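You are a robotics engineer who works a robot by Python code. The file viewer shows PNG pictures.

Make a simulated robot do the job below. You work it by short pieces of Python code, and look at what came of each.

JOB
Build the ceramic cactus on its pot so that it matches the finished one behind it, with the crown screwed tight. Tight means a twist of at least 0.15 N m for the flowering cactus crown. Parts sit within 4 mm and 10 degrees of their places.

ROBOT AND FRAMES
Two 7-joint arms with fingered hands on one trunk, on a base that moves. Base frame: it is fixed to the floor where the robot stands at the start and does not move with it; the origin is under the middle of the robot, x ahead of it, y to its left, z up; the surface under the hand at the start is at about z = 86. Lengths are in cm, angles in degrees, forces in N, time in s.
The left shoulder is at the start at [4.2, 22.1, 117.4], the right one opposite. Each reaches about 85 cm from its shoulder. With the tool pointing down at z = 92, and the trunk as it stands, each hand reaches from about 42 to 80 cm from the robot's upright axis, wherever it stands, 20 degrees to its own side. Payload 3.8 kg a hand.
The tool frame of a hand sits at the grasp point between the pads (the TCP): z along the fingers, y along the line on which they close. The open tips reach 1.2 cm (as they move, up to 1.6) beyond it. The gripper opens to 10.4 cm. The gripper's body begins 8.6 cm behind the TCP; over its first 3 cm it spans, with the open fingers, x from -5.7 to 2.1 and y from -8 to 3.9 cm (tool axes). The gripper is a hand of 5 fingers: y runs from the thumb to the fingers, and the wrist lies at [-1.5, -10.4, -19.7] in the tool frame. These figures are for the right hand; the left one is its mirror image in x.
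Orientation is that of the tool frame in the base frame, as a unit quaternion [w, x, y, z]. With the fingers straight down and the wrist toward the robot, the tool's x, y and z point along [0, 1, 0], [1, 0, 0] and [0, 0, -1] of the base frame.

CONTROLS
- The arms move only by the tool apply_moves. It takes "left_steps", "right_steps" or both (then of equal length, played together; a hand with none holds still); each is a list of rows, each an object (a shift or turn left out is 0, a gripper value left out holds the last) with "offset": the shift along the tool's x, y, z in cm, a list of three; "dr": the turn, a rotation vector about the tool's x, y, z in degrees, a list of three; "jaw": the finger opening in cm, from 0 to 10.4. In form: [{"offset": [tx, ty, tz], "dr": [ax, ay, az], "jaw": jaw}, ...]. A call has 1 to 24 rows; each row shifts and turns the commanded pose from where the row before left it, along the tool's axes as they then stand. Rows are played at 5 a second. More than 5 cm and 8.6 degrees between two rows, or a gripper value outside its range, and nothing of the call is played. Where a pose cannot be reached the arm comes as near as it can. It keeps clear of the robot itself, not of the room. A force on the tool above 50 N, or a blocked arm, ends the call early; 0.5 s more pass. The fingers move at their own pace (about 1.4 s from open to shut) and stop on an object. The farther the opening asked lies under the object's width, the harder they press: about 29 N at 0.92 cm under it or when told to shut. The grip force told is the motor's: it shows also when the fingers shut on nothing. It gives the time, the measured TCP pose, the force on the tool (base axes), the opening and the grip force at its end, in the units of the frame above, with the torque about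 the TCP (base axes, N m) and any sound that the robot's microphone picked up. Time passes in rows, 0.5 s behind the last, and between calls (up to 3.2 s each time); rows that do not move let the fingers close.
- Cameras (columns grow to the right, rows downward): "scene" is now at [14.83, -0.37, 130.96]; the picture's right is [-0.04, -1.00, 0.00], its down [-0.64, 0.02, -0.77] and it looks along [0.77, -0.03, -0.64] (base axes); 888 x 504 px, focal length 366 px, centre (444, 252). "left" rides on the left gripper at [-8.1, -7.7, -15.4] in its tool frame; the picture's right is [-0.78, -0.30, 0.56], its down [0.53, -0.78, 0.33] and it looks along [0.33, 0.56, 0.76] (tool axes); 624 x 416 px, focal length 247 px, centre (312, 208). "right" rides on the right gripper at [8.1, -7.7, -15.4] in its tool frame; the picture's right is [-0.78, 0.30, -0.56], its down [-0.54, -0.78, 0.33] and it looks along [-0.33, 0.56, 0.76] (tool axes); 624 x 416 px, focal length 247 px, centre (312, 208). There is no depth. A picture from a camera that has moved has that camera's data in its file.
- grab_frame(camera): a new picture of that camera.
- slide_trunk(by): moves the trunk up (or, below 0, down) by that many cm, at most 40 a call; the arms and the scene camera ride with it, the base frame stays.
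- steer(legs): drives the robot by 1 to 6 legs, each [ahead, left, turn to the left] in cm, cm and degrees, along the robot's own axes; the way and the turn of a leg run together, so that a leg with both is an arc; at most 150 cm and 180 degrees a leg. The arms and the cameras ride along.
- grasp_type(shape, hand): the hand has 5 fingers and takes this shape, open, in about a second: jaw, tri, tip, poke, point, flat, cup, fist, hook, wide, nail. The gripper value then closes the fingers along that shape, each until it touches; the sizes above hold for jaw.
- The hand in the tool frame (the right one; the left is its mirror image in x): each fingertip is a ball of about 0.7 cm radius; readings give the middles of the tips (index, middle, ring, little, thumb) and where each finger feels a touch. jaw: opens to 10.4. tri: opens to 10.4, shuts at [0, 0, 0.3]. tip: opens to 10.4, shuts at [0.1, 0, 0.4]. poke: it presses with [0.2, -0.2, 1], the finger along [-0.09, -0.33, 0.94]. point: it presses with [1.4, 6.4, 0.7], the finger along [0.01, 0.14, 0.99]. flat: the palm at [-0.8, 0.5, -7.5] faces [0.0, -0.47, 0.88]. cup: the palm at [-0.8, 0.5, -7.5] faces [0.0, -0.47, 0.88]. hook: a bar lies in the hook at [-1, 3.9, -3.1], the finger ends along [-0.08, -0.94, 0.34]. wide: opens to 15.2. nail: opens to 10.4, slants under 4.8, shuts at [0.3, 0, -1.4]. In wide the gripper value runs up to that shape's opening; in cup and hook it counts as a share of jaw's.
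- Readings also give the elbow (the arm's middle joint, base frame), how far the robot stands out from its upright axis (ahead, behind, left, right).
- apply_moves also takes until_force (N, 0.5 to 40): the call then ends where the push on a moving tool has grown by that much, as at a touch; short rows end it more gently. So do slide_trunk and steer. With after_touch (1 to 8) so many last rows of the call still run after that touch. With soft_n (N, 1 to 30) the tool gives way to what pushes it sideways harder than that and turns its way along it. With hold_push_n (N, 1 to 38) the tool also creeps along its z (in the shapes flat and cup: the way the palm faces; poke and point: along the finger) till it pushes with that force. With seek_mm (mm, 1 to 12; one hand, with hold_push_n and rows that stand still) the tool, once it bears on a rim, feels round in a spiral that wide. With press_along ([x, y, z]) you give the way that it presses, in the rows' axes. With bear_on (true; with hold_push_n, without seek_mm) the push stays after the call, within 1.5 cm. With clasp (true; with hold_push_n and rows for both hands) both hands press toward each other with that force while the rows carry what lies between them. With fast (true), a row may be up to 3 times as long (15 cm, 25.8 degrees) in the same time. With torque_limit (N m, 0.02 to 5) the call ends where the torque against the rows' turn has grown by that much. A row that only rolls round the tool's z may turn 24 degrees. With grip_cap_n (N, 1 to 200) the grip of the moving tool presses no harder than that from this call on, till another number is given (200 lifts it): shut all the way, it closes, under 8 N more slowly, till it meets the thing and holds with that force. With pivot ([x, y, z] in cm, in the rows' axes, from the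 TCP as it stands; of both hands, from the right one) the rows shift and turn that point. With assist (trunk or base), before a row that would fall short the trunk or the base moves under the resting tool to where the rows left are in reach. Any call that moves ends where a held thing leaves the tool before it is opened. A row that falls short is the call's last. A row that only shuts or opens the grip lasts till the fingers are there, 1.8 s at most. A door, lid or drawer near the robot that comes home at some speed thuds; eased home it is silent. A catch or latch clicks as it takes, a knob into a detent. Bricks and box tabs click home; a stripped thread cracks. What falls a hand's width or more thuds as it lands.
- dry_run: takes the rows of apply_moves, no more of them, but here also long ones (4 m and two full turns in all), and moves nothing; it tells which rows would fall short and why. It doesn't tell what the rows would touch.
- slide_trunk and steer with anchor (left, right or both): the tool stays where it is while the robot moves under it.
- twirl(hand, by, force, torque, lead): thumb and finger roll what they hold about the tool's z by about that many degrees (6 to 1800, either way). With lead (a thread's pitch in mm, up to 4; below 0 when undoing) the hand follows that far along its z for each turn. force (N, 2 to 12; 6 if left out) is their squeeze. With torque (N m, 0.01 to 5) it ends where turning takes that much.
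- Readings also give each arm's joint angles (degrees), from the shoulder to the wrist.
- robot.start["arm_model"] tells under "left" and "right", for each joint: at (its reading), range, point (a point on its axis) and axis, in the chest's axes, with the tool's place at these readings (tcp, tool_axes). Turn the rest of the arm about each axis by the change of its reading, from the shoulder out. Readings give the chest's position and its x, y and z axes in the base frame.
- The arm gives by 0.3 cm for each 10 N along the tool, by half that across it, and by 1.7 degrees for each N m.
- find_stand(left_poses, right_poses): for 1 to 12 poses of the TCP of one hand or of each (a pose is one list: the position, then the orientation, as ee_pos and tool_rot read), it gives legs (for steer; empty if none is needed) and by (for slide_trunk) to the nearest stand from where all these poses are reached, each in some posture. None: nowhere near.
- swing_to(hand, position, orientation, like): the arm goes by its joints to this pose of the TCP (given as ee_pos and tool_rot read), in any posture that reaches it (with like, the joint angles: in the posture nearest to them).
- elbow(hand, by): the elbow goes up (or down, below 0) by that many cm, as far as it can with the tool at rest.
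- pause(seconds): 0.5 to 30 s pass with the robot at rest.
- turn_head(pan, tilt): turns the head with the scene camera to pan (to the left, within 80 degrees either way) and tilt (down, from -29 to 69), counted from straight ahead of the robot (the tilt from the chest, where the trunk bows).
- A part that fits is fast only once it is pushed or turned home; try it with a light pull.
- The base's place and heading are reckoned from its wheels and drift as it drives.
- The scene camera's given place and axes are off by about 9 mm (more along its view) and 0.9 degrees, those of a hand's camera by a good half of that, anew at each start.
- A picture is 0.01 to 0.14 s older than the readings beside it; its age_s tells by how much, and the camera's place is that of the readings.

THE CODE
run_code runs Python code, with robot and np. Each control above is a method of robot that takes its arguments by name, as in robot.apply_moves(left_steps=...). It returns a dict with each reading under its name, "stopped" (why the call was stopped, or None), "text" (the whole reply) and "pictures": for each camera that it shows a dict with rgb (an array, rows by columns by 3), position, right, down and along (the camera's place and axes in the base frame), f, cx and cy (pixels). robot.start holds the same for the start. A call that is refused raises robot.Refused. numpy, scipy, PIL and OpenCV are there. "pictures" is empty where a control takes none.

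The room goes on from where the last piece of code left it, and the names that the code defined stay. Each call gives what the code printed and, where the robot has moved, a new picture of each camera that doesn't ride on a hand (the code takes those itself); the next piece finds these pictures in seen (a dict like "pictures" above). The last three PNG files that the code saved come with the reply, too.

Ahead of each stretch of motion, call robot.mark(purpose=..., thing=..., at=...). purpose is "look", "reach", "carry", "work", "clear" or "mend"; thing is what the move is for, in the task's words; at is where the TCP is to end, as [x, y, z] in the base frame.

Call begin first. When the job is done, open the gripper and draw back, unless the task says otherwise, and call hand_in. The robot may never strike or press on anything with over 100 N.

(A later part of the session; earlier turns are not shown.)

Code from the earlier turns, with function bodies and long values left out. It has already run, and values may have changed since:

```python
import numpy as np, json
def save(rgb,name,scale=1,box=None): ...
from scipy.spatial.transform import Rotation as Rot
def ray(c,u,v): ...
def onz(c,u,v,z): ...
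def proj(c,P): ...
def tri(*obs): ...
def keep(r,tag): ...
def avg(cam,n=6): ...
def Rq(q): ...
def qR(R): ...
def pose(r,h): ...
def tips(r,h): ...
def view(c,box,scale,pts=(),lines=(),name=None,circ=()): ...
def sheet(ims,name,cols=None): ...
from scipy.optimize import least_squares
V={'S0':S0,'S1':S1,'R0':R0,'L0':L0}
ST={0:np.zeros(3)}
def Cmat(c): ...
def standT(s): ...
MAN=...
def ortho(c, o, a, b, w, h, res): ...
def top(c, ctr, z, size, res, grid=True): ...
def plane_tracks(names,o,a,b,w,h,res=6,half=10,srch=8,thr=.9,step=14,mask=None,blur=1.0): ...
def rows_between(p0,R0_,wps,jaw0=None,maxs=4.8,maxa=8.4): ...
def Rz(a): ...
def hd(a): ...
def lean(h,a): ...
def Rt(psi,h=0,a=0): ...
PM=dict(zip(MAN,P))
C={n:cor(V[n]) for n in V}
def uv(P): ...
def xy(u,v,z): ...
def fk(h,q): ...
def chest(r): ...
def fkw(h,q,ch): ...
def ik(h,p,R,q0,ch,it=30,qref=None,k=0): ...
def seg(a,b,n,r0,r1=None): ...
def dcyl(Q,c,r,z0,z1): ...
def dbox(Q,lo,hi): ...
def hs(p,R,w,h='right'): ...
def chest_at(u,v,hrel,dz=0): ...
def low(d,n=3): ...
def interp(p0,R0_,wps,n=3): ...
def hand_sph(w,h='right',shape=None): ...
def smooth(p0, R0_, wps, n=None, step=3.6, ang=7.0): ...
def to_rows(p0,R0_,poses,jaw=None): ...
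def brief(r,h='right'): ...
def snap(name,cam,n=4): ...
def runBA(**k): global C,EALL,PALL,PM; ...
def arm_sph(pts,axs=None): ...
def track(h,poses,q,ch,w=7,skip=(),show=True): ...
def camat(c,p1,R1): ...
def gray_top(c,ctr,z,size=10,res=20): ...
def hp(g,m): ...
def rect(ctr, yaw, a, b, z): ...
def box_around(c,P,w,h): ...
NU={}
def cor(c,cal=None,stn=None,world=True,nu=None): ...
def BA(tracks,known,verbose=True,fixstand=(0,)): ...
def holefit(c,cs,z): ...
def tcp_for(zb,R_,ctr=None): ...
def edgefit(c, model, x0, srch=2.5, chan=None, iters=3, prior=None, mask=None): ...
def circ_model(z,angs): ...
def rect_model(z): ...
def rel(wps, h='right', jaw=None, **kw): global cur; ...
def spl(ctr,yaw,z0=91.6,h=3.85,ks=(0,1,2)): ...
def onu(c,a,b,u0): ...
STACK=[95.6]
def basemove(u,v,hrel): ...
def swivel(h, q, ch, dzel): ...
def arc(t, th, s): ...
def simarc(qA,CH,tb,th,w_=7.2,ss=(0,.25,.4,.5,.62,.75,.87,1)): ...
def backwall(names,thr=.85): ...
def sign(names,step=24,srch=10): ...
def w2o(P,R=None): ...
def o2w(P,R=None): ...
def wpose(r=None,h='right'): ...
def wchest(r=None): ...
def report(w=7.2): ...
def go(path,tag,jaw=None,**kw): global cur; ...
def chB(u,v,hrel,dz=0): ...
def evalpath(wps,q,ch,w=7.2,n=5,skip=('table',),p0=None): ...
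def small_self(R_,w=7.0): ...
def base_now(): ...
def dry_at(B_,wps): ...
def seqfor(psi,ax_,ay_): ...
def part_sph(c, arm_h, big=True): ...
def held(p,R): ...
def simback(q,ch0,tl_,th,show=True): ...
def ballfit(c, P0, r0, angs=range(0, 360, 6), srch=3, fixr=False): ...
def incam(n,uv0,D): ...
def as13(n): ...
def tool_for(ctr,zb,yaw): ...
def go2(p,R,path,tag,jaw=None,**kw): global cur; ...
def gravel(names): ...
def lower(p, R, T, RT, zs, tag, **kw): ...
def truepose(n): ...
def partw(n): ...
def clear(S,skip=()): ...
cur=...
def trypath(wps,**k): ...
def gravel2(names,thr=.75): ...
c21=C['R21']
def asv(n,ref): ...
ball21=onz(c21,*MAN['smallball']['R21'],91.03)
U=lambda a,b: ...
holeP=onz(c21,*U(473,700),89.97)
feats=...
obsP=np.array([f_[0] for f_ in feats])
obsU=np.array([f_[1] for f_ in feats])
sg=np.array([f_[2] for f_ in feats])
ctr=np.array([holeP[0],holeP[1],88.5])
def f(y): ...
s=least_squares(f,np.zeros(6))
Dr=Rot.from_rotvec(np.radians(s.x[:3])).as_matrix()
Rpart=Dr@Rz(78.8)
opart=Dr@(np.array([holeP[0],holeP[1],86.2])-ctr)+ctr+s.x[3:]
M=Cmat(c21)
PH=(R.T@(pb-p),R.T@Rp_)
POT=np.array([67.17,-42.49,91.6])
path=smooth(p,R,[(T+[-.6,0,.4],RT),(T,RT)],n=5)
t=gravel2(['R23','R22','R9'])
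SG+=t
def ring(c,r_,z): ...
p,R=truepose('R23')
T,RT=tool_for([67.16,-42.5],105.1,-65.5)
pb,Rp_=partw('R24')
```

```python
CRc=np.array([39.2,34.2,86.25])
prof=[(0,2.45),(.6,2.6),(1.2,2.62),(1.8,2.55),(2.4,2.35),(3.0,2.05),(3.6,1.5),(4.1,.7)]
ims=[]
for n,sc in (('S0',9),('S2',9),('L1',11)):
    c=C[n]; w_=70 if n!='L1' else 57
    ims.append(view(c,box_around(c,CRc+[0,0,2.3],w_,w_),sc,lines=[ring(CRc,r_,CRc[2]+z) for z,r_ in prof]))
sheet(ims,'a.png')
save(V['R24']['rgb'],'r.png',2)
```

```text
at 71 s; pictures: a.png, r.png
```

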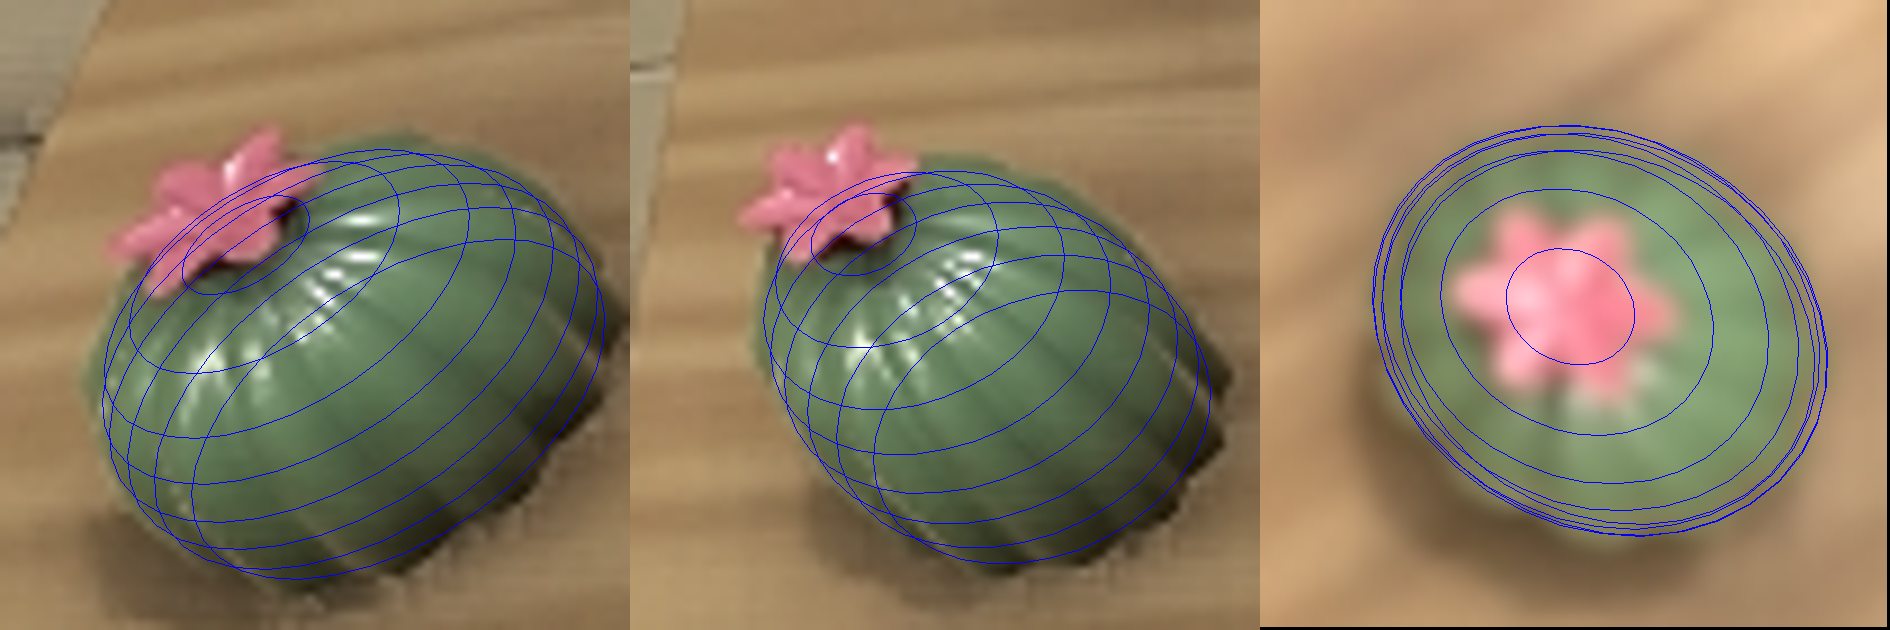

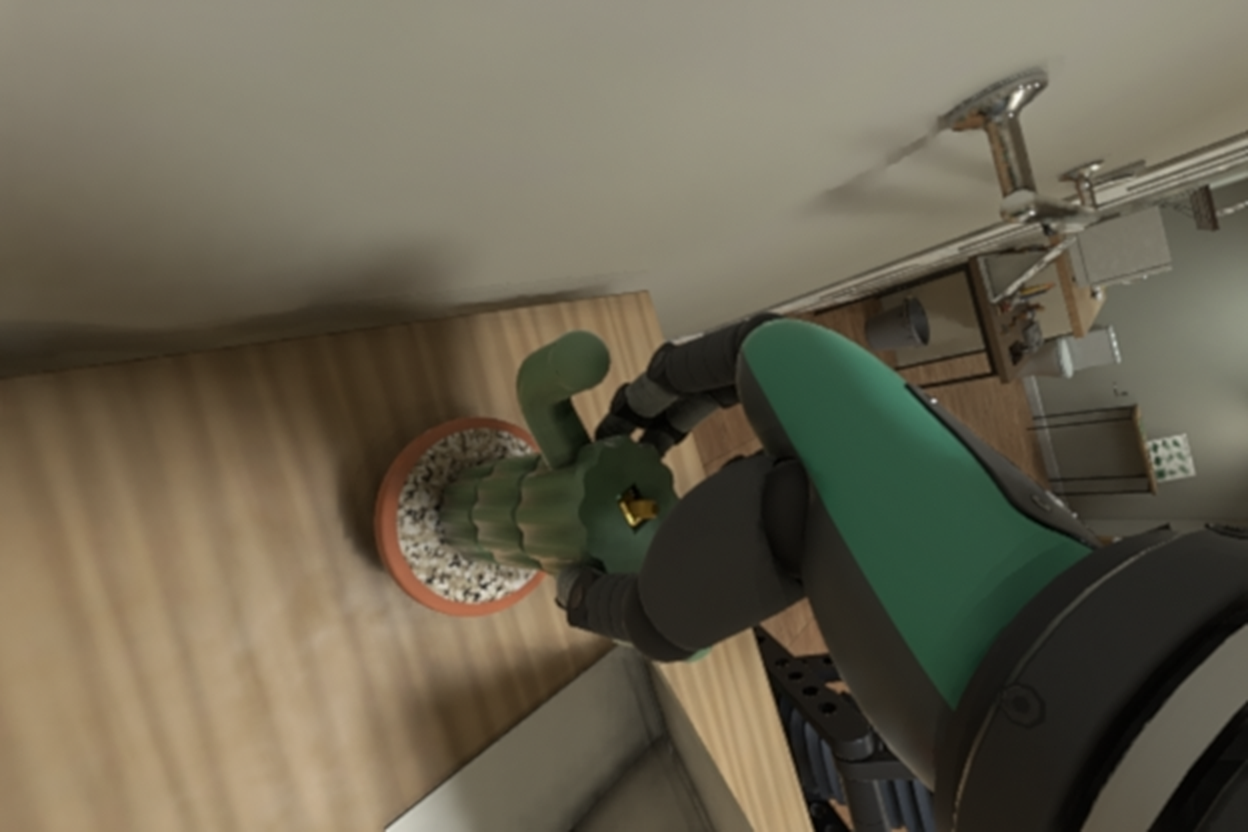

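```python
STACK[0]=103.2
_clear1=clear
def clear(S,skip=()):
    o=_clear1(S,skip); r=S[:,3]; o.pop('small',None)
    o['smallarm']=round(float((np.minimum(dcyl(S,POT+5.55*hd(-65.5),1.0,100,105.2),dcyl(S,POT+3.8*hd(-65.5),1.0,100,102.3))-r).min()),1)
    return {k:v for k,v in o.items() if k not in skip}
tb0,Rb0=base_now(); h0=np.degrees(np.arctan2(Rb0[1,0],Rb0[0,0])); print(uv(tb0),h0-13)
ch0=wchest(); GC=np.array([39.2,34.2,88.1])
def move_of(B_,s=1):
    th=13+B_[2]-h0; tl_=Rb0.T@(xy(B_[0],B_[1],0)-tb0); A,t,w=arc(tl_,th,s); A2=Rb0@A@Rb0.T; return A2,tb0+Rb0@t-A2@tb0,w,th
out=[]
for u_ in (-6,0):
 for v_ in (4,14,24):
  for hr in (25,40):
   for psi_ in (25,50):
    B_=(u_,v_,hr); A2,t2,w,th=move_of(B_); ch=(A2@ch0[0]+t2,A2@ch0[1]); Rc=Rt(psi_)
    hov=GC+np.array([0,-8,19.]); ph=A2.T@(hov-t2); Rh=A2.T@Rc
    q,e=ik('right',ph,Rh,[15,35,5,105,20,-95,25],ch0,25); mins=[]
    for s_ in (.01,.2,.4,.6,.8,1):
        A3,t3,_,_=move_of(B_,s_); p1,R1,pts,axs=fkw('right',q,(A3@ch0[0]+t3,A3@ch0[1])); mins+=[low(clear(hs(p1,R1,7.2)),1)[0][::-1],low(clear(arm_sph(pts,axs)),1)[0][::-1]]
    q2=q
    for p1 in (GC+[0,-2,10],GC): q2,e2=ik('right',p1,Rc,q2,ch,15)
    _,_,pts,axs=fkw('right',q2,ch)
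    print(B_,psi_,'start',uv(ph).round(0),round(psi_-th),'q',q[[1,3,5]].round(0),round(e,1),'arc',min(mins),'| pick',q2[[1,3,5]].round(0),round(e2,1),low(clear(arm_sph(pts,axs)),1),low(clear(hs(GC,Rc,7.2),('table',)),1))
```

```text
[10.98 -0.32  0.  ] -4.650478188124545
(-6, 4, 25) 25 start [ 61. -14. 107.] -5 q [  12.  108. -104.] 0.0 arc (-1.3, 'sign') | pick [  3.  73. -73.] 0.0 [('tap', 6.6)] [('model', 1.3)]
(-6, 4, 25) 50 start [ 61. -14. 107.] 20 q [ 17. 110. -94.] 0.0 arc (-1.2, 'sign') | pick [  7.  77. -62.] 0.0 [('tap', 3.8)] [('model', 0.7)]
(-6, 4, 40) 25 start [ 56. -26. 107.] -20 q [  23.  121. -109.] 0.0 arc (-1.4, 'sign') | pick [ 15.  89. -79.] 0.0 [('tap', 5.6)] [('model', 1.3)]
(-6, 4, 40) 50 start [ 56. -26. 107.] 5 q [ 27. 123. -98.] 0.0 arc (-1.5, 'sign') | pick [ 19.  92. -67.] 0.0 [('tap', 3.7)] [('model', 0.7)]
(-6, 14, 25) 25 start [ 56. -23. 107.] -5 q [  23.  122. -104.] 0.0 arc (-1.5, 'sign') | pick [ 15.  93. -74.] 0.0 [('tap', 6.7)] [('model', 1.3)]
(-6, 14, 25) 50 start [ 56. -23. 107.] 20 q [ 27. 122. -95.] 0.0 arc (-1.5, 'sign') | pick [ 18.  94. -65.] 0.0 [('tap', 3.6)] [('model', 0.7)]
(-6, 14, 40) 25 start [ 49. -34. 107.] -20 q [  30.  135. -107.] 0.0 arc (-0.1, 'sign') | pick [ 23. 106. -77.] 0.0 [('tap', 6.2)] [('model', 1.3)]
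(-6, 14, 40) 50 start [ 49. -34. 107.] 5 q [ 33. 134. -96.] 0.0 arc (-0.2, 'sign') | pick [ 25. 107. -66.] 0.0 [('tap', 3.7)] [('model', 0.7)]
(-6, 24, 25) 25 start [ 51. -31. 107.] -5 q [  31.  131. -101.] 0.0 arc (-0.1, 'sign') | pick [ 22. 106. -72.] 0.0 [('tap', 6.4)] [('model', 1.3)]
(-6, 24, 25) 50 start [ 51. -31. 107.] 20 q [ 34. 128. -93.] 0.0 arc (-0.2, 'sign') | pick [ 24. 104. -64.] 0.0 [('tap', 3.2)] [('model', 0.7)]
(-6, 24, 40) 25 start [ 41. -41. 107.] -20 q [  30.  142. -101.] 0.0 arc (2.6, 'sign') | pick [ 24. 117. -72.] 0.0 [('tap', 6.5)] [('model', 1.3)]
(-6, 24, 40) 50 start [ 41. -41. 107.] 5 q [ 32. 138. -93.] 0.0 arc (2.5, 'sign') | pick [ 25. 115. -63.] 0.0 [('tap', 3.2)] [('model', 0.7)]
(0, 4, 25) 25 start [ 56. -11. 107.] -5 q [  11.  118. -110.] 0.0 arc (-1.4, 'sign') | pick [  5.  84. -79.] 0.0 [('tap', 5.5)] [('model', 1.3)]
(0, 4, 25) 50 start [ 56. -11. 107.] 20 q [ 17. 120. -99.] 0.0 arc (-1.4, 'sign') | pick [  9.  88. -67.] 0.0 [('tap', 3.6)] [('model', 0.7)]
(0, 4, 40) 25 start [ 51. -22. 107.] -20 q [  21.  130. -114.] 0.7 arc (-1.0, 'sign') | pick [ 15.  98. -84.] 0.0 [('tap', 4.5)] [('model', 1.3)]
(0, 4, 40) 50 start [ 51. -22. 107.] 5 q [  26.  133. -103.] 0.0 arc (-0.8, 'sign') | pick [ 19. 102. -71.] 0.0 [('tap', 3.0)] [('model', 0.7)]
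(0, 14, 25) 25 start [ 51. -20. 107.] -5 q [  23.  133. -110.] 0.0 arc (0.5, 'sign') | pick [ 17. 103. -79.] 0.0 [('tap', 5.8)] [('model', 1.3)]
(0, 14, 25) 50 start [ 51. -20. 107.] 20 q [ 27. 133. -99.] 0.0 arc (0.4, 'sign') | pick [ 20. 105. -68.] 0.0 [('tap', 3.8)] [('model', 0.7)]
(0, 14, 40) 25 start [ 44. -29. 107.] -20 q [  29.  143. -112.] 1.2 arc (1.7, 'sign') | pick [ 24. 115. -81.] 0.0 [('tap', 5.3)] [('model', 1.3)]
(0, 14, 40) 50 start [ 44. -29. 107.] 5 q [  32.  143. -100.] 1.4 arc (1.6, 'sign') | pick [ 25. 116. -68.] 0.0 [('tap', 3.6)] [('model', 0.7)]
(0, 24, 25) 25 start [ 46. -28. 107.] -5 q [  30.  143. -105.] 0.1 arc (3.0, 'sign') | pick [ 24. 116. -74.] 0.0 [('tap', 6.6)] [('model', 1.3)]
(0, 24, 25) 50 start [ 46. -28. 107.] 20 q [ 33. 140. -95.] 0.0 arc (3.1, 'sign') | pick [ 25. 115. -65.] 0.0 [('tap', 3.4)] [('model', 0.7)]
(0, 24, 40) 25 start [ 37. -36. 107.] -20 q [  26.  143. -103.] 8.5 arc (-0.6, 'tap') | pick [ 23. 126. -73.] 0.0 [('tap', 6.6)] [('model', 1.3)]
(0, 24, 40) 50 start [ 37. -36. 107.] 5 q [ 25. 143. -94.] 5.4 arc (1.5, 'tap') | pick [ 21. 125. -63.] 0.0 [('tap', 3.4)] [('model', 0.7)]
at 71 s; pictures: none, as the robot has not moved
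```

```python
SC=np.array([POT[0],POT[1],105.5])
for B_ in ((11,0,-4.5),(6,0,0),(3,2,8),(6,4,10),(8,8,15),(2,6,20)):
    ch=chB(*B_,dz=7.4); q,e=ik('right',SC,Rt(10),[20,45,15,75,45,-75,-10],ch,30); row=[]
    for ps in (25,10,-20,-50,-80,-95,-110):
        q,e=ik('right',SC,Rt(ps),q,ch,20); _,_,pts,axs=fkw('right',q,ch); row.append((ps,int(q[3]),int(q[5]),round(e,1),low(clear(arm_sph(pts,axs)),1)[0][1]))
    print(B_,row)
print([(ps,low(clear(hs(SC,Rt(ps),5),('stack',)),3)) for ps in (30,20,-50,-80,-95)])
```

```text
(11, 0, -4.5) [(25, 72, -74, 0.0, 4.1), (10, 80, -70, 0.0, 6.6), (-20, 89, -73, 0.0, 11.9), (-50, 88, -85, 0.0, 10.9), (-80, 78, -98, 0.0, 7.8), (-95, 69, -104, 0.0, 7.2), (-110, 58, -108, 0.0, 7.4)]
(6, 0, 0) [(25, 63, -72, 0.0, 4.1), (10, 72, -68, 0.0, 6.6), (-20, 81, -71, 0.0, 11.9), (-50, 80, -83, 0.0, 11.0), (-80, 67, -95, 0.0, 7.8), (-95, 57, -100, 0.0, 7.2), (-110, 42, -103, 0.0, 7.3)]
(3, 2, 8) [(25, 56, -71, 0.0, 4.2), (10, 66, -66, 0.0, 6.7), (-20, 76, -68, 0.0, 11.9), (-50, 76, -80, 0.0, 11.0), (-80, 63, -93, 0.0, 7.9), (-95, 52, -97, 0.0, 7.2), (-110, 35, -99, 0.0, 7.3)]
(6, 4, 10) [(25, 60, -72, 0.0, 4.3), (10, 70, -67, 0.0, 6.7), (-20, 81, -68, 0.0, 12.0), (-50, 81, -80, 0.0, 10.9), (-80, 71, -94, 0.0, 7.8), (-95, 62, -99, 0.0, 7.2), (-110, 49, -103, 0.0, 7.4)]
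(8, 8, 15) [(25, 54, -74, 0.0, 4.6), (10, 65, -69, 0.0, 7.0), (-20, 78, -67, 0.0, 12.1), (-50, 81, -77, 0.0, 10.9), (-80, 72, -91, 0.0, 7.8), (-95, 64, -97, 0.0, 7.2), (-110, 53, -101, 0.0, 7.4)]
(2, 6, 20) [(25, 46, -72, 0.0, 4.6), (10, 59, -66, 0.0, 6.9), (-20, 72, -65, 0.0, 12.0), (-50, 74, -75, 0.0, 10.9), (-80, 63, -89, 0.0, 7.8), (-95, 53, -94, 0.0, 7.2), (-110, 36, -96, 0.0, 7.4)]
[(30, [('spindle', 1.8), ('bigarm', 3.7), ('smallarm', 3.8)]), (20, [('spindle', 1.8), ('smallarm', 3.4), ('bigarm', 4.2)]), (-50, [('smallarm', 0.5), ('bigarm', 1.0), ('spindle', 1.8)]), (-80, [('smallarm', 0.5), ('bigarm', 1.0), ('spindle', 1.8)]), (-95, [('smallarm', 0.8), ('bigarm', 1.5), ('spindle', 1.8)])]
at 71 s; pictures: none, as the robot has not moved
```

```python
p,R=truepose('R24')
print([ (w_,low(clear(hs(p,R,w_),('stack',)),3)) for w_ in (4.6,6.6,7.2)])
robot.mark(purpose='clear',thing='top cactus segment with the small arm',at=[67.3,-42.8,109.9])
r=keep(robot.apply_moves(right_steps=[{'jaw':6.8}]),'open3'); cur=r; print(r['right_width'],r['right_force'])
if r['right_width']>6.3:
    r=keep(robot.slide_trunk(by=7.4),'trunk2'); cur=r; brief(r); report()
    snap('R25','right');snap('S25','scene')
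    sheet([view(V['R25'],(130,150,380,380),4.5)],'c.png')
```

```text
[(4.6, [('smallarm', 1.1), ('spindle', 1.3), ('bigarm', 3.1)]), (6.6, [('smallarm', 1.7), ('spindle', 1.9), ('bigarm', 3.3)]), (7.2, [('spindle', 1.9), ('smallarm', 1.9), ('bigarm', 3.4)])]
6.8 [-0.2, -0.2, 0.0]
stopped: None | t 74.5
{'ee_pos': [67.03, -42.76, 109.66], 'tool_rot': [-0.073, 0.941, -0.323, -0.063], 'force': [-0.5, -1.0, 0.3], 'torque': [0.03, -0.01, 0.0], 'width': 6.8, 'grasp_force': 0.1, 'shape': 'tri', 'fingertips': [[0.88, 4.06, 0.46], [-0.98, 4.1, 0.41], [-2.44, -0.75, -5.46], [-3.72, -0.92, -6.18], [-0.05, -4.2, 0.26]], 'joint angles': [71.8, 21.1, 23.7, 19.0, -44.4, -108.6, 100.8], 'elbow': [42.13, -27.24, 132.46]}
{'trunk travel left (down, up)': [-45.3, 0.4], 'robot x, y, heading': [10.55, 1.94, 8.5], 'stands out': [62.9, 36.2, 57.4, 58.6], 'chest position': [7.31, 1.44, 138.37], 'chest axes': [[0.9884, 0.1521, -0.0001], [-0.1521, 0.9884, 0.0001], [0.0001, 0.0, 1.0]], 'head pan, tilt': [-33.0, 27.0]}
world tcp [ 67.13 -42.69 109.66] hand [('smallarm', 4.3), ('spindle', 4.8), ('stack', 5.1)] arm [('rwall', 11.9), ('sign', 15.2), ('bwall', 20.2)]
at 74 s; pictures: scene, c.png
```

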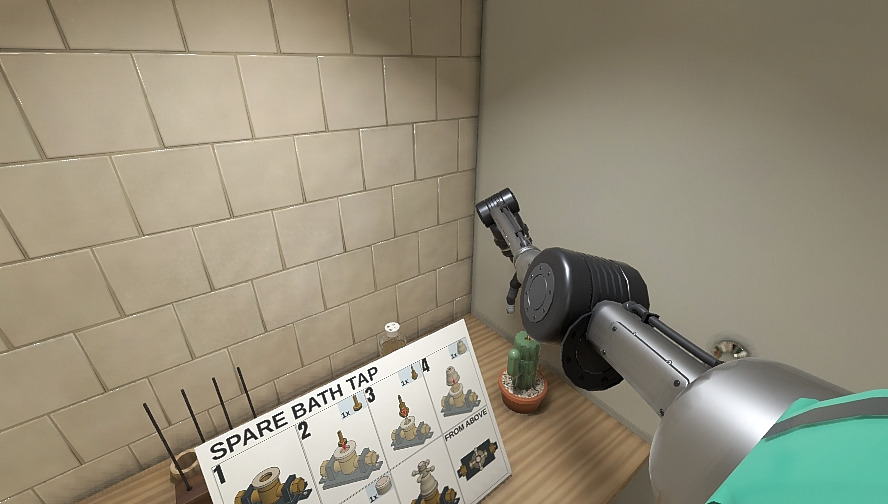

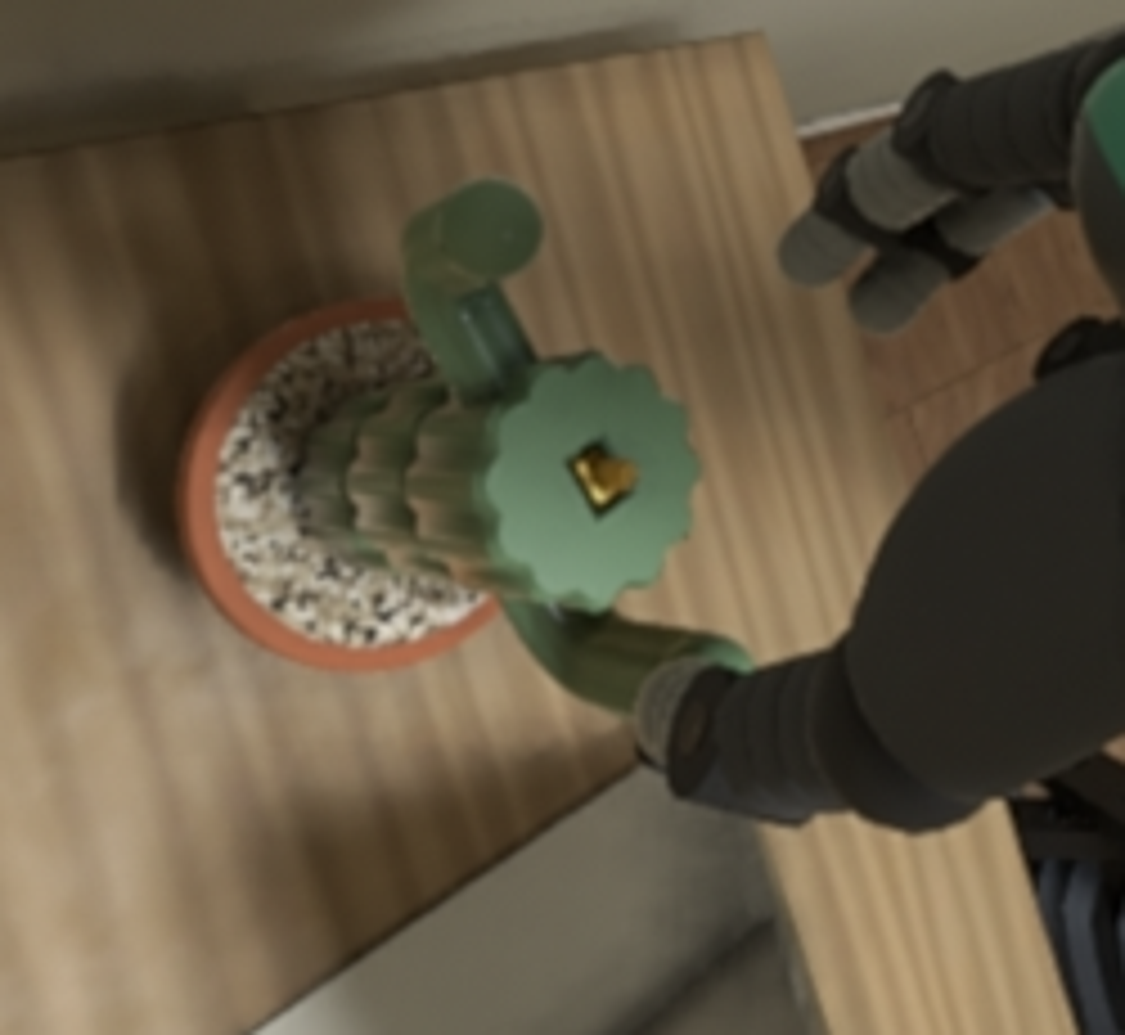

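```python
snap('L2','left'); save(V['L2']['rgb'],'l.png',1.5)
ch0=wchest(); tb0,Rb0=base_now(); h0=np.degrees(np.arctan2(Rb0[1,0],Rb0[0,0]))
p,R=wpose()
BC=(1,12,35); A2,t2,wleg,th=move_of(BC); chc=(A2@ch0[0]+t2,A2@ch0[1])
Rc=Rt(30); TRV=xy(53,-44,118); RTRV=A2.T@Rc
path=smooth(p,R,[(xy(55.5,-53,113.5),Rt(-85)),(TRV,RTRV)],ang=7.8)
qs=track('right',path[::2]+path[-1:],cur['right_joint angles'],ch0,6.8)
print(len(path),robot.dry_run(right_steps=to_rows(p,R,path))['text'].split('right fingertips')[0])
for s_ in np.linspace(.01,1,7):
    A3,t3,_,_=move_of(BC,s_); p1,R1,pts,axs=fkw('right',qs[-1],(A3@ch0[0]+t3,A3@ch0[1])); print(uv(p1),low(clear(hs(p1,R1,7.2)),2),low(clear(arm_sph(pts,axs)),2))
path2=smooth(p1,R1,[(xy(47.5,19,109),Rc),(GC+[-.3,-.3,8],Rc),(GC,Rc)]); track('right',path2,qs[-1],chc,7.2); print(wleg,th)
```

```text
[ 67.09 -42.49 109.94] q [  66.   19.   23.   30.  -44. -111.   96.] err 0.0 elb [ 35. -35. 130.] [('smallarm', 4.4), ('spindle', 4.8)] [('rwall', 12.7), ('sign', 14.9)]
[ 66.84 -41.52 111.17] q [  54.   14.   21.   54.  -44. -112.   80.] err 0.0 elb [ 34. -33. 124.] [('smallarm', 5.3), ('spindle', 5.5)] [('sign', 14.4), ('rwall', 16.4)]
[ 66.45 -40.35 112.44] q [  45.   12.   18.   71.  -42. -111.   67.] err 0.0 elb [ 31. -31. 120.] [('spindle', 6.6), ('smallarm', 6.7)] [('sign', 14.6), ('rwall', 20.0)]
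[ 65.97 -39.08 113.56] q [  37.   11.   16.   85.  -38. -107.   56.] err 0.0 elb [ 29. -30. 118.] [('sign', 6.5), ('spindle', 7.8)] [('sign', 15.6), ('rwall', 22.7)]
[ 65.38 -37.69 114.59] q [  33.   12.   16.   94.  -31. -105.   44.] err 0.0 elb [ 27. -30. 116.] [('sign', 6.4), ('spindle', 8.8)] [('sign', 17.4), ('rwall', 23.6)]
[ 64.64 -36.21 115.55] q [  29.   12.   17.  102.  -23. -104.   32.] err 0.0 elb [ 26. -31. 115.] [('sign', 7.1), ('spindle', 9.9)] [('sign', 19.5), ('rwall', 24.0)]
[ 63.77 -34.62 116.44] q [  26.   12.   18.  108.  -14. -103.   21.] err 0.0 elb [ 24. -31. 114.] [('sign', 8.2), ('bigarm', 11.1)] [('sign', 21.7), ('table', 23.5)]
[ 62.77 -32.93 117.24] q [  24.   13.   20.  113.   -4. -104.   10.] err 0.0 elb [ 23. -31. 114.] [('sign', 6.7), ('bigarm', 11.9)] [('table', 23.2), ('rwall', 23.4)]
[ 61.77 -31.32 117.87] q [  23.   14.   22.  116.    5. -105.    0.] err 0.0 elb [ 23. -31. 114.] [('sign', 5.6), ('bigarm', 12.9)] [('rwall', 22.8), ('table', 23.1)]
[ 61.54 -30.95 118.  ] q [  23.   14.   22.  116.    7. -105.   -2.] err 0.0 elb [ 23. -31. 114.] [('sign', 5.5), ('bigarm', 13.1)] [('rwall', 22.7), ('table', 23.1)]
18 every row is in reach

[ 53.25 -43.56 118.  ] [('sign', 5.1), ('bigarm', 13.3)] [('rwall', 23.1), ('table', 23.1)]
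[ 56.88 -35.99 118.  ] [('sign', 4.3), ('bigarm', 18.0)] [('table', 22.7), ('sign', 23.3)]
[ 59.63 -28.07 118.  ] [('sign', 5.5), ('bottle', 21.4)] [('sign', 21.5), ('table', 22.4)]
[ 61.45 -19.88 118.  ] [('sign', 5.0), ('bwall', 21.8)] [('sign', 20.2), ('tap', 20.9)]
[ 62.33 -11.54 118.  ] [('sign', 4.7), ('bwall', 20.9)] [('tap', 17.3), ('sign', 19.4)]
[ 62.26  -3.15 118.  ] [('sign', 4.7), ('model', 18.4)] [('tap', 14.4), ('sign', 19.2)]
[ 61.23   5.18 118.  ] [('sign', 6.4), ('model', 12.8)] [('tap', 12.4), ('sign', 19.5)]
[ 57.08  19.56 117.81] q [  22.   13.   20.  119.    6. -106.   -1.] err 0.0 elb [ 29.  -4. 113.] [('sign', 7.5), ('model', 11.6)] [('tap', 12.5), ('sign', 20.1)]
[ 54.38  21.   117.25] q [  19.   10.   17.  122.    4. -107.    2.] err 0.0 elb [ 28.  -4. 112.] [('sign', 9.3), ('model', 9.4)] [('tap', 13.0), ('sign', 21.3)]
[ 51.25  22.71 116.23] q [  16.    7.   13.  126.    0. -107.    5.] err 0.0 elb [ 26.  -3. 111.] [('model', 7.1), ('sign', 10.0)] [('tap', 14.0), ('table', 20.9)]
[ 48.45  24.34 114.91] q [  13.    5.    8.  129.   -3. -105.    8.] err 0.0 elb [ 23.  -3. 111.] [('model', 5.4), ('sign', 11.2)] [('tap', 15.6), ('table', 20.6)]
[ 46.03  25.88 113.36] q [   9.    3.    4.  130.   -7. -103.   11.] err 0.0 elb [ 21.  -3. 110.] [('model', 4.1), ('tap', 11.1)] [('tap', 16.6), ('table', 20.5)]
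[ 44.02  27.33 111.62] q [   6.    1.   -1.  130.  -10. -101.   14.] err 0.0 elb [ 20.  -3. 110.] [('model', 3.5), ('tap', 9.5)] [('tap', 17.2), ('table', 20.6)]
[ 42.48  28.68 109.77] q [  4.   0.  -4. 129. -13. -98.  17.] err 0.0 elb [ 18.  -3. 109.] [('model', 3.1), ('tap', 8.2)] [('tap', 17.2), ('table', 20.8)]
[ 41.37  29.99 107.7 ] q [  2.  -1.  -7. 127. -15. -94.  19.] err 0.0 elb [ 17.  -3. 109.] [('model', 1.4), ('tap', 7.3)] [('tap', 17.1), ('table', 21.1)]
[ 40.37  31.38 104.97] q [ -0.  -1.  -9. 123. -17. -89.  22.] err 0.0 elb [ 16.  -3. 109.] [('model', 1.2), ('tap', 6.8)] [('tap', 16.4), ('model', 20.8)]
[ 39.55  32.64 101.79] q [ -2.  -2. -11. 119. -19. -84.  25.] err 0.0 elb [ 15.  -3. 109.] [('model', 1.7), ('tap', 7.5)] [('tap', 15.3), ('model', 18.5)]
[39.03 33.57 98.47] q [ -3.  -2. -12. 114. -20. -78.  28.] err 0.0 elb [ 14.  -4. 109.] [('model', 1.3), ('tap', 6.8)] [('tap', 13.7), ('model', 16.2)]
[38.9  33.95 95.27] q [ -4.  -2. -13. 109. -21. -73.  30.] err 0.0 elb [ 14.  -4. 109.] [('model', 1.4), ('tap', 5.1)] [('tap', 11.9), ('model', 14.2)]
[38.94 34.12 92.06] q [ -5.  -2. -12. 104. -22. -68.  32.] err 0.0 elb [ 14.  -4. 109.] [('model', 1.3), ('tap', 4.3)] [('tap', 9.1), ('model', 12.4)]
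[39.08 34.19 89.43] q [ -5.  -2. -12. 100. -22. -64.  34.] err 0.0 elb [ 14.  -4. 109.] [('model', 1.2), ('table', 2.0)] [('tap', 6.8), ('model', 11.2)]
[39.2 34.2 88.1] q [ -4.  -1. -12.  97. -22. -61.  35.] err 0.0 elb [ 14.  -4. 109.] [('table', 0.6), ('model', 1.1)] [('tap', 5.7), ('model', 10.7)]
[-6.54 14.79] 39.650478188124545
at 74 s; pictures: scene, l.png
```

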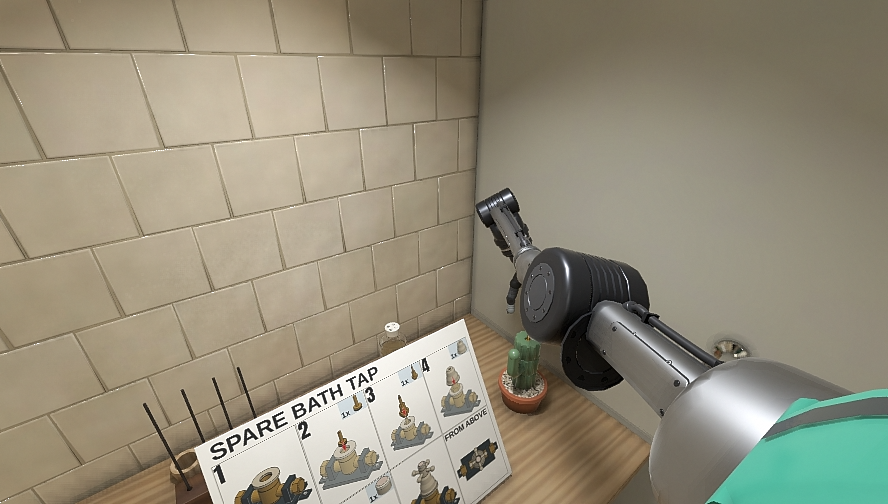

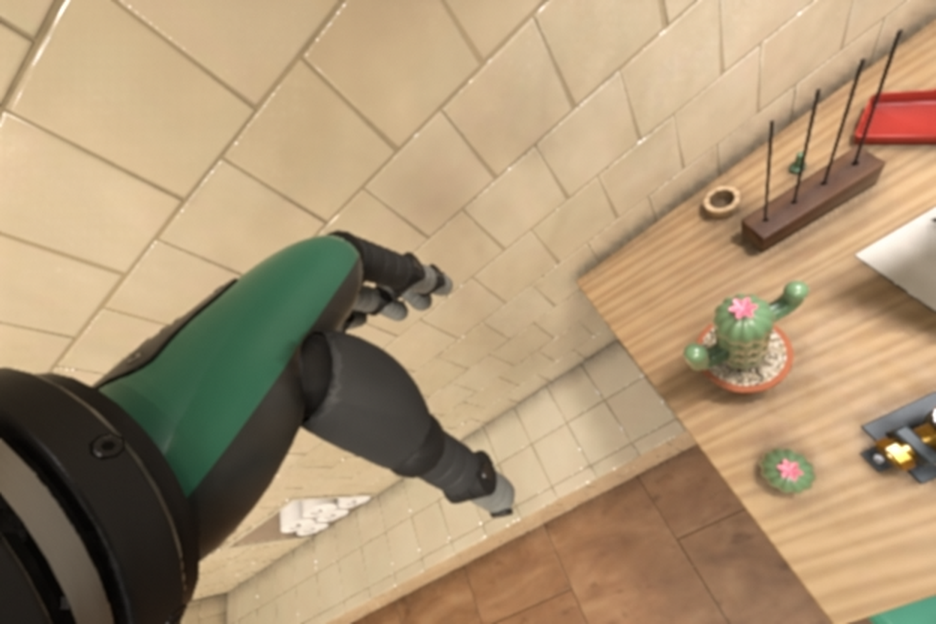

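```python
cl,cs_=cor(V['L2']),cor(V['S25'])
stk=[tri((cl,a/1.5,b/1.5),(cs_,c_,d_)) for (a,b),(c_,d_) in zip(((771,122),(818,90),(863,60),(899,32)),((144,403),(183,390),(213,378),(238,367)))]
for s_ in stk: print(uv(s_[0]),s_[1])
_clear2=clear
def clear(S,skip=()):
    o=_clear2(S,skip); r=S[:,3]
    o['model']=round(float((np.min([dcyl(S,[53.8,32.3],2.8,86,109),dcyl(S,[53.8,32.3],5.4,86,92.2),dcyl(S,[52.5,37.8],1.4,95,104.5),dcyl(S,[55.1,26.8],1.3,99,105.6),dcyl(S,[53.8,32.3],4,95,102.5)],0)-r).min()),1)
    o['sticks']=round(float((np.min([dcyl(S,s_[0],.5,86,s_[0][2]+.5) for s_ in stk],0)-r).min()),1)
    return {k:v for k,v in o.items() if k not in skip}
def arcworst(q,B_):
    m=(99,)
    for s_ in np.linspace(.01,1,11):
        A3,t3,_,_=move_of(B_,s_); p1,R1,pts,axs=fkw('right',q,(A3@ch0[0]+t3,A3@ch0[1])); m=min(m,low(clear(hs(p1,R1,7.2)),1)[0][::-1],low(clear(arm_sph(pts,axs)),1)[0][::-1])
    return m
print(arcworst(qs[-1],BC))
if arcworst(qs[-1],BC)[0]>3:
    robot.mark(purpose='reach',thing='flowering cactus crown',at=[float(a) for a in w2o(GC)])
    r=go(path,'travel'); snap('R26','right'); snap('S26','scene')
    m=arcworst(cur['right_joint angles'],BC); print(m)
    if r['stopped'] is None and m[0]>3:
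        r=keep(robot.steer(legs=[[float(wleg[0]),float(wleg[1]),float(th)]]),'steer4'); cur=r; brief(r)
        STAND=4; ST[4]=ST[3].copy()
        snap('S27','scene');snap('R27','right'); save(V['R27']['rgb'],'r.png',2)
```

```text
[ 73.97   4.83 110.77] [0.09, 0.09]
[ 73.71   0.2  110.61] [0.01, 0.01]
[ 73.32  -3.7  110.83] [0.06, 0.06]
[ 73.56  -7.19 110.75] [0.11, 0.11]
(4.3, 'sign')
stopped: None | t 78.5
{'ee_pos': [61.59, -31.03, 118.17], 'tool_rot': [0.002, 0.764, 0.645, -0.001], 'force': [0.3, 0.3, 0.3], 'torque': [-0.01, -0.05, 0.01], 'width': 6.8, 'grasp_force': 0.1, 'shape': 'tri', 'fingertips': [[0.88, 4.06, 0.46], [-0.98, 4.1, 0.41], [-2.44, -0.75, -5.46], [-3.72, -0.92, -6.18], [-0.05, -4.2, 0.26]], 'joint angles': [22.8, 14.7, 21.2, 116.2, 7.8, -105.5, -0.8], 'elbow': [28.99, -25.94, 113.58], "joints allow a turn about the tool's z of": [200.0, -190.0]}
{'trunk travel left (down, up)': [-45.3, 0.4], 'robot x, y, heading': [10.55, 1.95, 8.5], 'stands out': [52.4, 36.2, 57.5, 46.8], 'chest position': [7.32, 1.46, 138.41], 'chest axes': [[0.9884, 0.1521, -0.0003], [-0.1521, 0.9884, 0.0], [0.0002, 0.0001, 1.0]], 'head pan, tilt': [-33.0, 27.0]}
world tcp [ 61.72 -30.94 118.17] hand [('sign', 5.5), ('bigarm', 13.3), ('spindle', 15.3)] arm [('rwall', 22.9), ('table', 23.2), ('rail', 23.3)]
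(4.5, 'sign')
stopped: None | t 81.2
{'ee_pos': [58.02, 18.85, 118.25], 'tool_rot': [0.002, 0.502, 0.865, 0.0], 'force': [0.7, 0.2, 0.5], 'torque': [-0.02, -0.02, 0.01], 'width': 6.8, 'grasp_force': 0.1, 'shape': 'tri', 'fingertips': [[0.88, 4.06, 0.46], [-0.98, 4.1, 0.41], [-2.44, -0.75, -5.46], [-3.72, -0.92, -6.18], [-0.05, -4.2, 0.26]], 'joint angles': [22.9, 14.6, 21.2, 116.2, 7.7, -105.5, -0.7], 'elbow': [30.13, 2.08, 113.93]}
{'trunk travel left (down, up)': [-45.4, 0.3], 'robot x, y, heading': [-2.22, 11.67, 48.4], 'stands out': [52.3, 37.7, 57.6, 46.7], 'chest position': [-4.35, 9.61, 138.3], 'chest axes': [[0.6668, 0.7452, 0.0002], [-0.7452, 0.6668, -0.0009], [-0.0008, 0.0005, 1.0]], 'head pan, tilt': [-33.0, 27.0]}
at 81 s; pictures: scene, r.png
```

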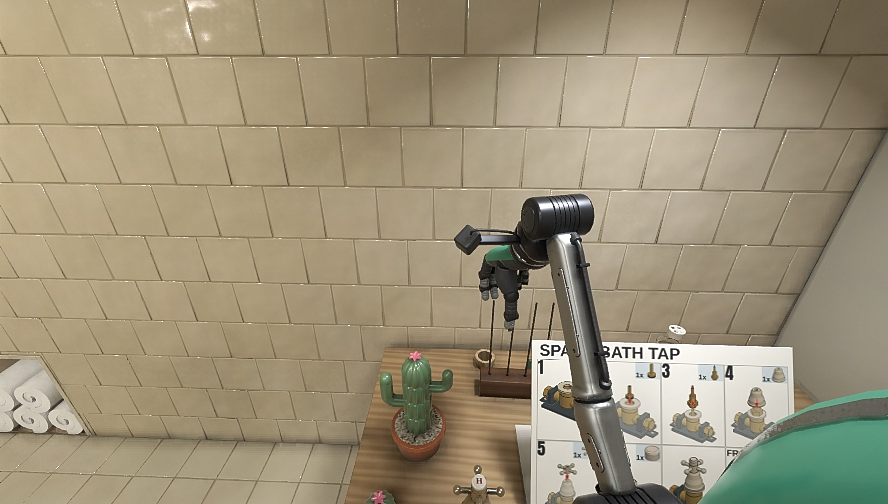

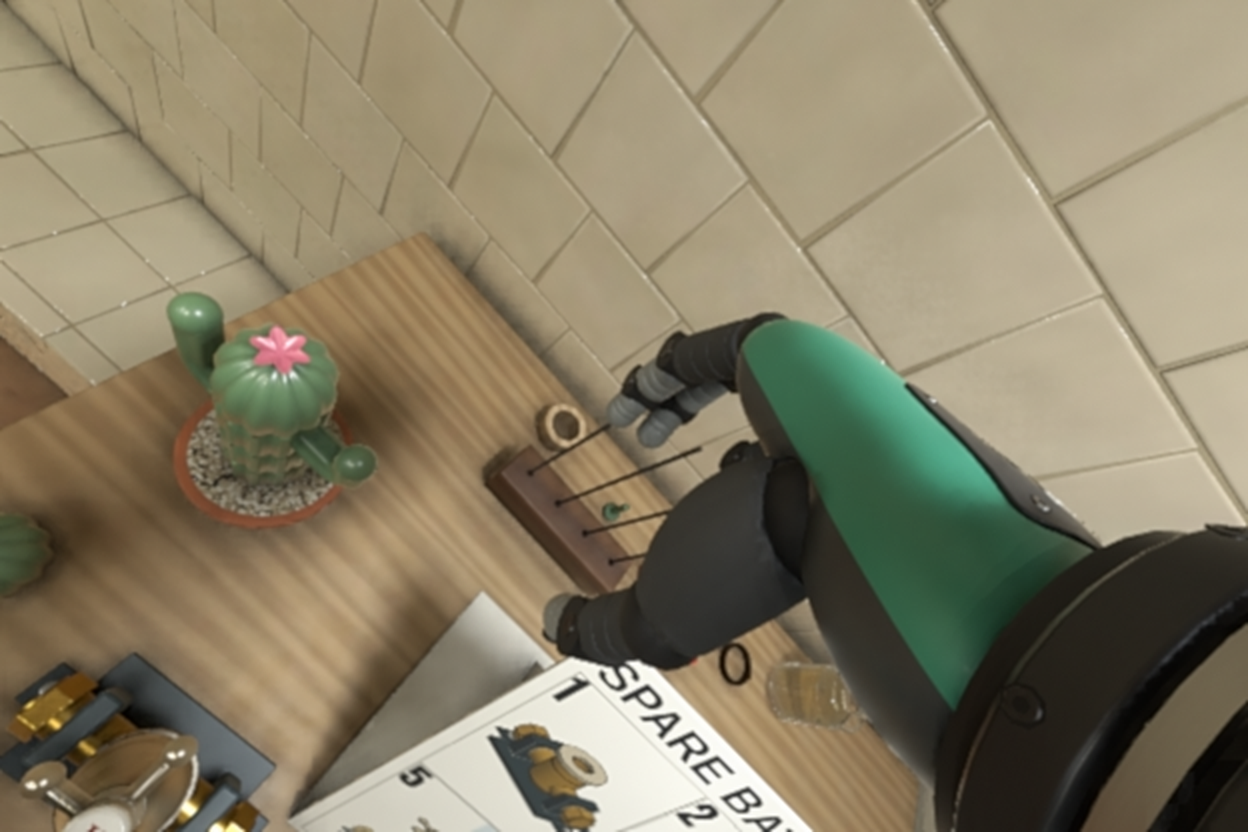

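```python
SG+=sign(['S26','R26','S25','S7'],30)+sign(['S27','R27','S26','S0'],24,srch=12)
MAN['mflower'].update({'S27':(415.5,356),'R27':(280/2,350/2),'L2':(741/1.5,309/1.5)}); MAN['flower'].update({'S27':(378,497),'L2':(788/1.5,469/1.5)})
MAN['mbig'].update({'R27':(196/2,319/2),'S27':(385.5,377)}); MAN['msmall'].update({'R27':(354/2,467/2),'S27':(447.5,374.5)})
runBA(verbose=False); print(ST)
p,R=truepose('R27'); GC=np.array([PM['flower'][0],PM['flower'][1],88.1])
path=smooth(p,R,[(xy(47,17.5,110),Rc),(GC+[-.8,-.8,13],Rc),(GC+[0,0,7],Rc)])
track('right',path[::2]+path[-1:]+[(GC,Rc)],cur['right_joint angles'],wchest(),7.2)
print(robot.dry_run(right_steps=to_rows(p,R,path+[(GC,Rc)]))['text'])
r=go2(p,R,path,'pre4',jaw=(6.8,7.3))
snap('R28','right');snap('S28','scene'); save(V['R28']['rgb'],'r.png',2)
```

```text
tip [ 67.18 -42.48 104.54]; smallhole [ 53.02 -45.51  89.98]; smallball [ 54.1  -40.01  91.02]; signtr [ 68.05 -27.77 112.52]; signbr [ 53.55 -31.19  86.27]; basehole [40.76 -5.65 90.02]; signbl [44.11  9.88 86.34]; flower [39.22 34.21 91.05]; mflower [ 53.78  32.36 108.6 ]; mbig [ 52.49  37.72 103.07]; msmall [ 54.96  26.8  104.46]; farhole [ 90.45 -32.31  90.16]; farball [ 84.79 -33.49  94.07]; 
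{0: array([0., 0., 0.]), 1: array([ 0.3 , -0.16,  0.01]), 2: array([ 0.32, -0.08, -0.08]), 3: array([ 0.11,  0.08, -0.13]), 4: array([0.26, 0.13, 0.04])}
[ 56.93  19.6  118.06] q [  21.   13.   20.  119.    7. -106.    0.] err 0.0 elb [ 29.  -4. 113.] [('sign', 7.7), ('sticks', 10.6)] [('tap', 12.5), ('sign', 20.3)]
[ 50.89  21.88 116.34] q [  15.    8.   14.  128.    2. -107.    5.] err 0.0 elb [ 25.  -4. 111.] [('model', 7.8), ('sign', 9.7)] [('tap', 14.3), ('table', 20.9)]
[ 45.52  24.67 113.45] q [   7.    4.    5.  133.   -5. -104.   11.] err 0.0 elb [ 21.  -3. 110.] [('model', 5.1), ('tap', 11.1)] [('tap', 17.2), ('table', 20.5)]
[ 41.82  27.67 109.94] q [  2.   1.  -4. 132. -12. -98.  17.] err 0.0 elb [ 18.  -3. 109.] [('model', 4.9), ('tap', 8.1)] [('tap', 17.8), ('table', 21.0)]
[ 39.17  31.56 105.06] q [ -1.  -1. -11. 125. -18. -90.  23.] err 0.0 elb [ 15.  -3. 109.] [('model', 6.0), ('tap', 7.4)] [('tap', 17.0), ('table', 21.7)]
[38.51 33.81 99.11] q [ -3.  -2. -13. 115. -21. -80.  28.] err 0.0 elb [ 14.  -3. 109.] [('model', 5.4), ('tap', 7.2)] [('tap', 14.4), ('model', 18.5)]
[39.22 34.21 95.1 ] q [ -4.  -1. -12. 108. -20. -73.  30.] err 0.0 elb [ 14.  -4. 109.] [('model', 4.3), ('tap', 5.2)] [('tap', 11.6), ('model', 16.0)]
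[39.22 34.21 95.1 ] q [ -4.  -1. -12. 108. -20. -73.  30.] err 0.0 elb [ 14.  -4. 109.] [('model', 4.3), ('tap', 5.2)] [('tap', 11.6), ('model', 16.0)]
[39.22 34.21 88.1 ] q [ -4.  -1. -12.  97. -22. -62.  35.] err 0.0 elb [ 14.  -4. 109.] [('table', 0.6), ('tap', 1.8)] [('tap', 5.7), ('model', 14.7)]
every row is in reach
right fingertips at the last pose, as now bent (base frame): [[42.1, 36.8, 87.6], [43.0, 35.2, 87.6], [39.6, 31.4, 93.5], [40.0, 30.3, 94.2], [35.3, 31.9, 87.7]]
stopped: None | t 84.2
{'ee_pos': [38.92, 34.03, 95.03], 'tool_rot': [-0.001, 0.502, 0.865, 0.0], 'force': [-0.4, -0.5, -0.3], 'torque': [-0.03, 0.04, 0.0], 'width': 7.28, 'grasp_force': 0.0, 'shape': 'tri', 'fingertips': [[0.89, 4.36, 0.39], [-0.92, 4.34, 0.39], [-2.44, -0.75, -5.46], [-3.72, -0.92, -6.18], [0.05, -4.42, 0.33]], 'joint angles': [0.1, 11.1, -21.0, 108.5, -13.8, -76.6, 42.2], 'elbow': [20.11, -3.32, 109.46], "joints allow a turn about the tool's z of": [70.0, -230.0]}
{'trunk travel left (down, up)': [-45.4, 0.3], 'robot x, y, heading': [-2.2, 11.66, 48.4], 'stands out': [50.9, 37.7, 57.5, 33.8], 'chest position': [-4.06, 9.51, 138.28], 'chest axes': [[0.667, 0.745, -0.0004], [-0.745, 0.667, -0.0001], [0.0001, 0.0003, 1.0]], 'head pan, tilt': [-33.0, 27.0]}
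world tcp [39.13 34.14 95.03] hand [('model', 4.3), ('tap', 5.1), ('table', 7.6)] arm [('tap', 10.7), ('model', 15.8), ('table', 20.7)]
at 84 s; pictures: scene, r.png
```

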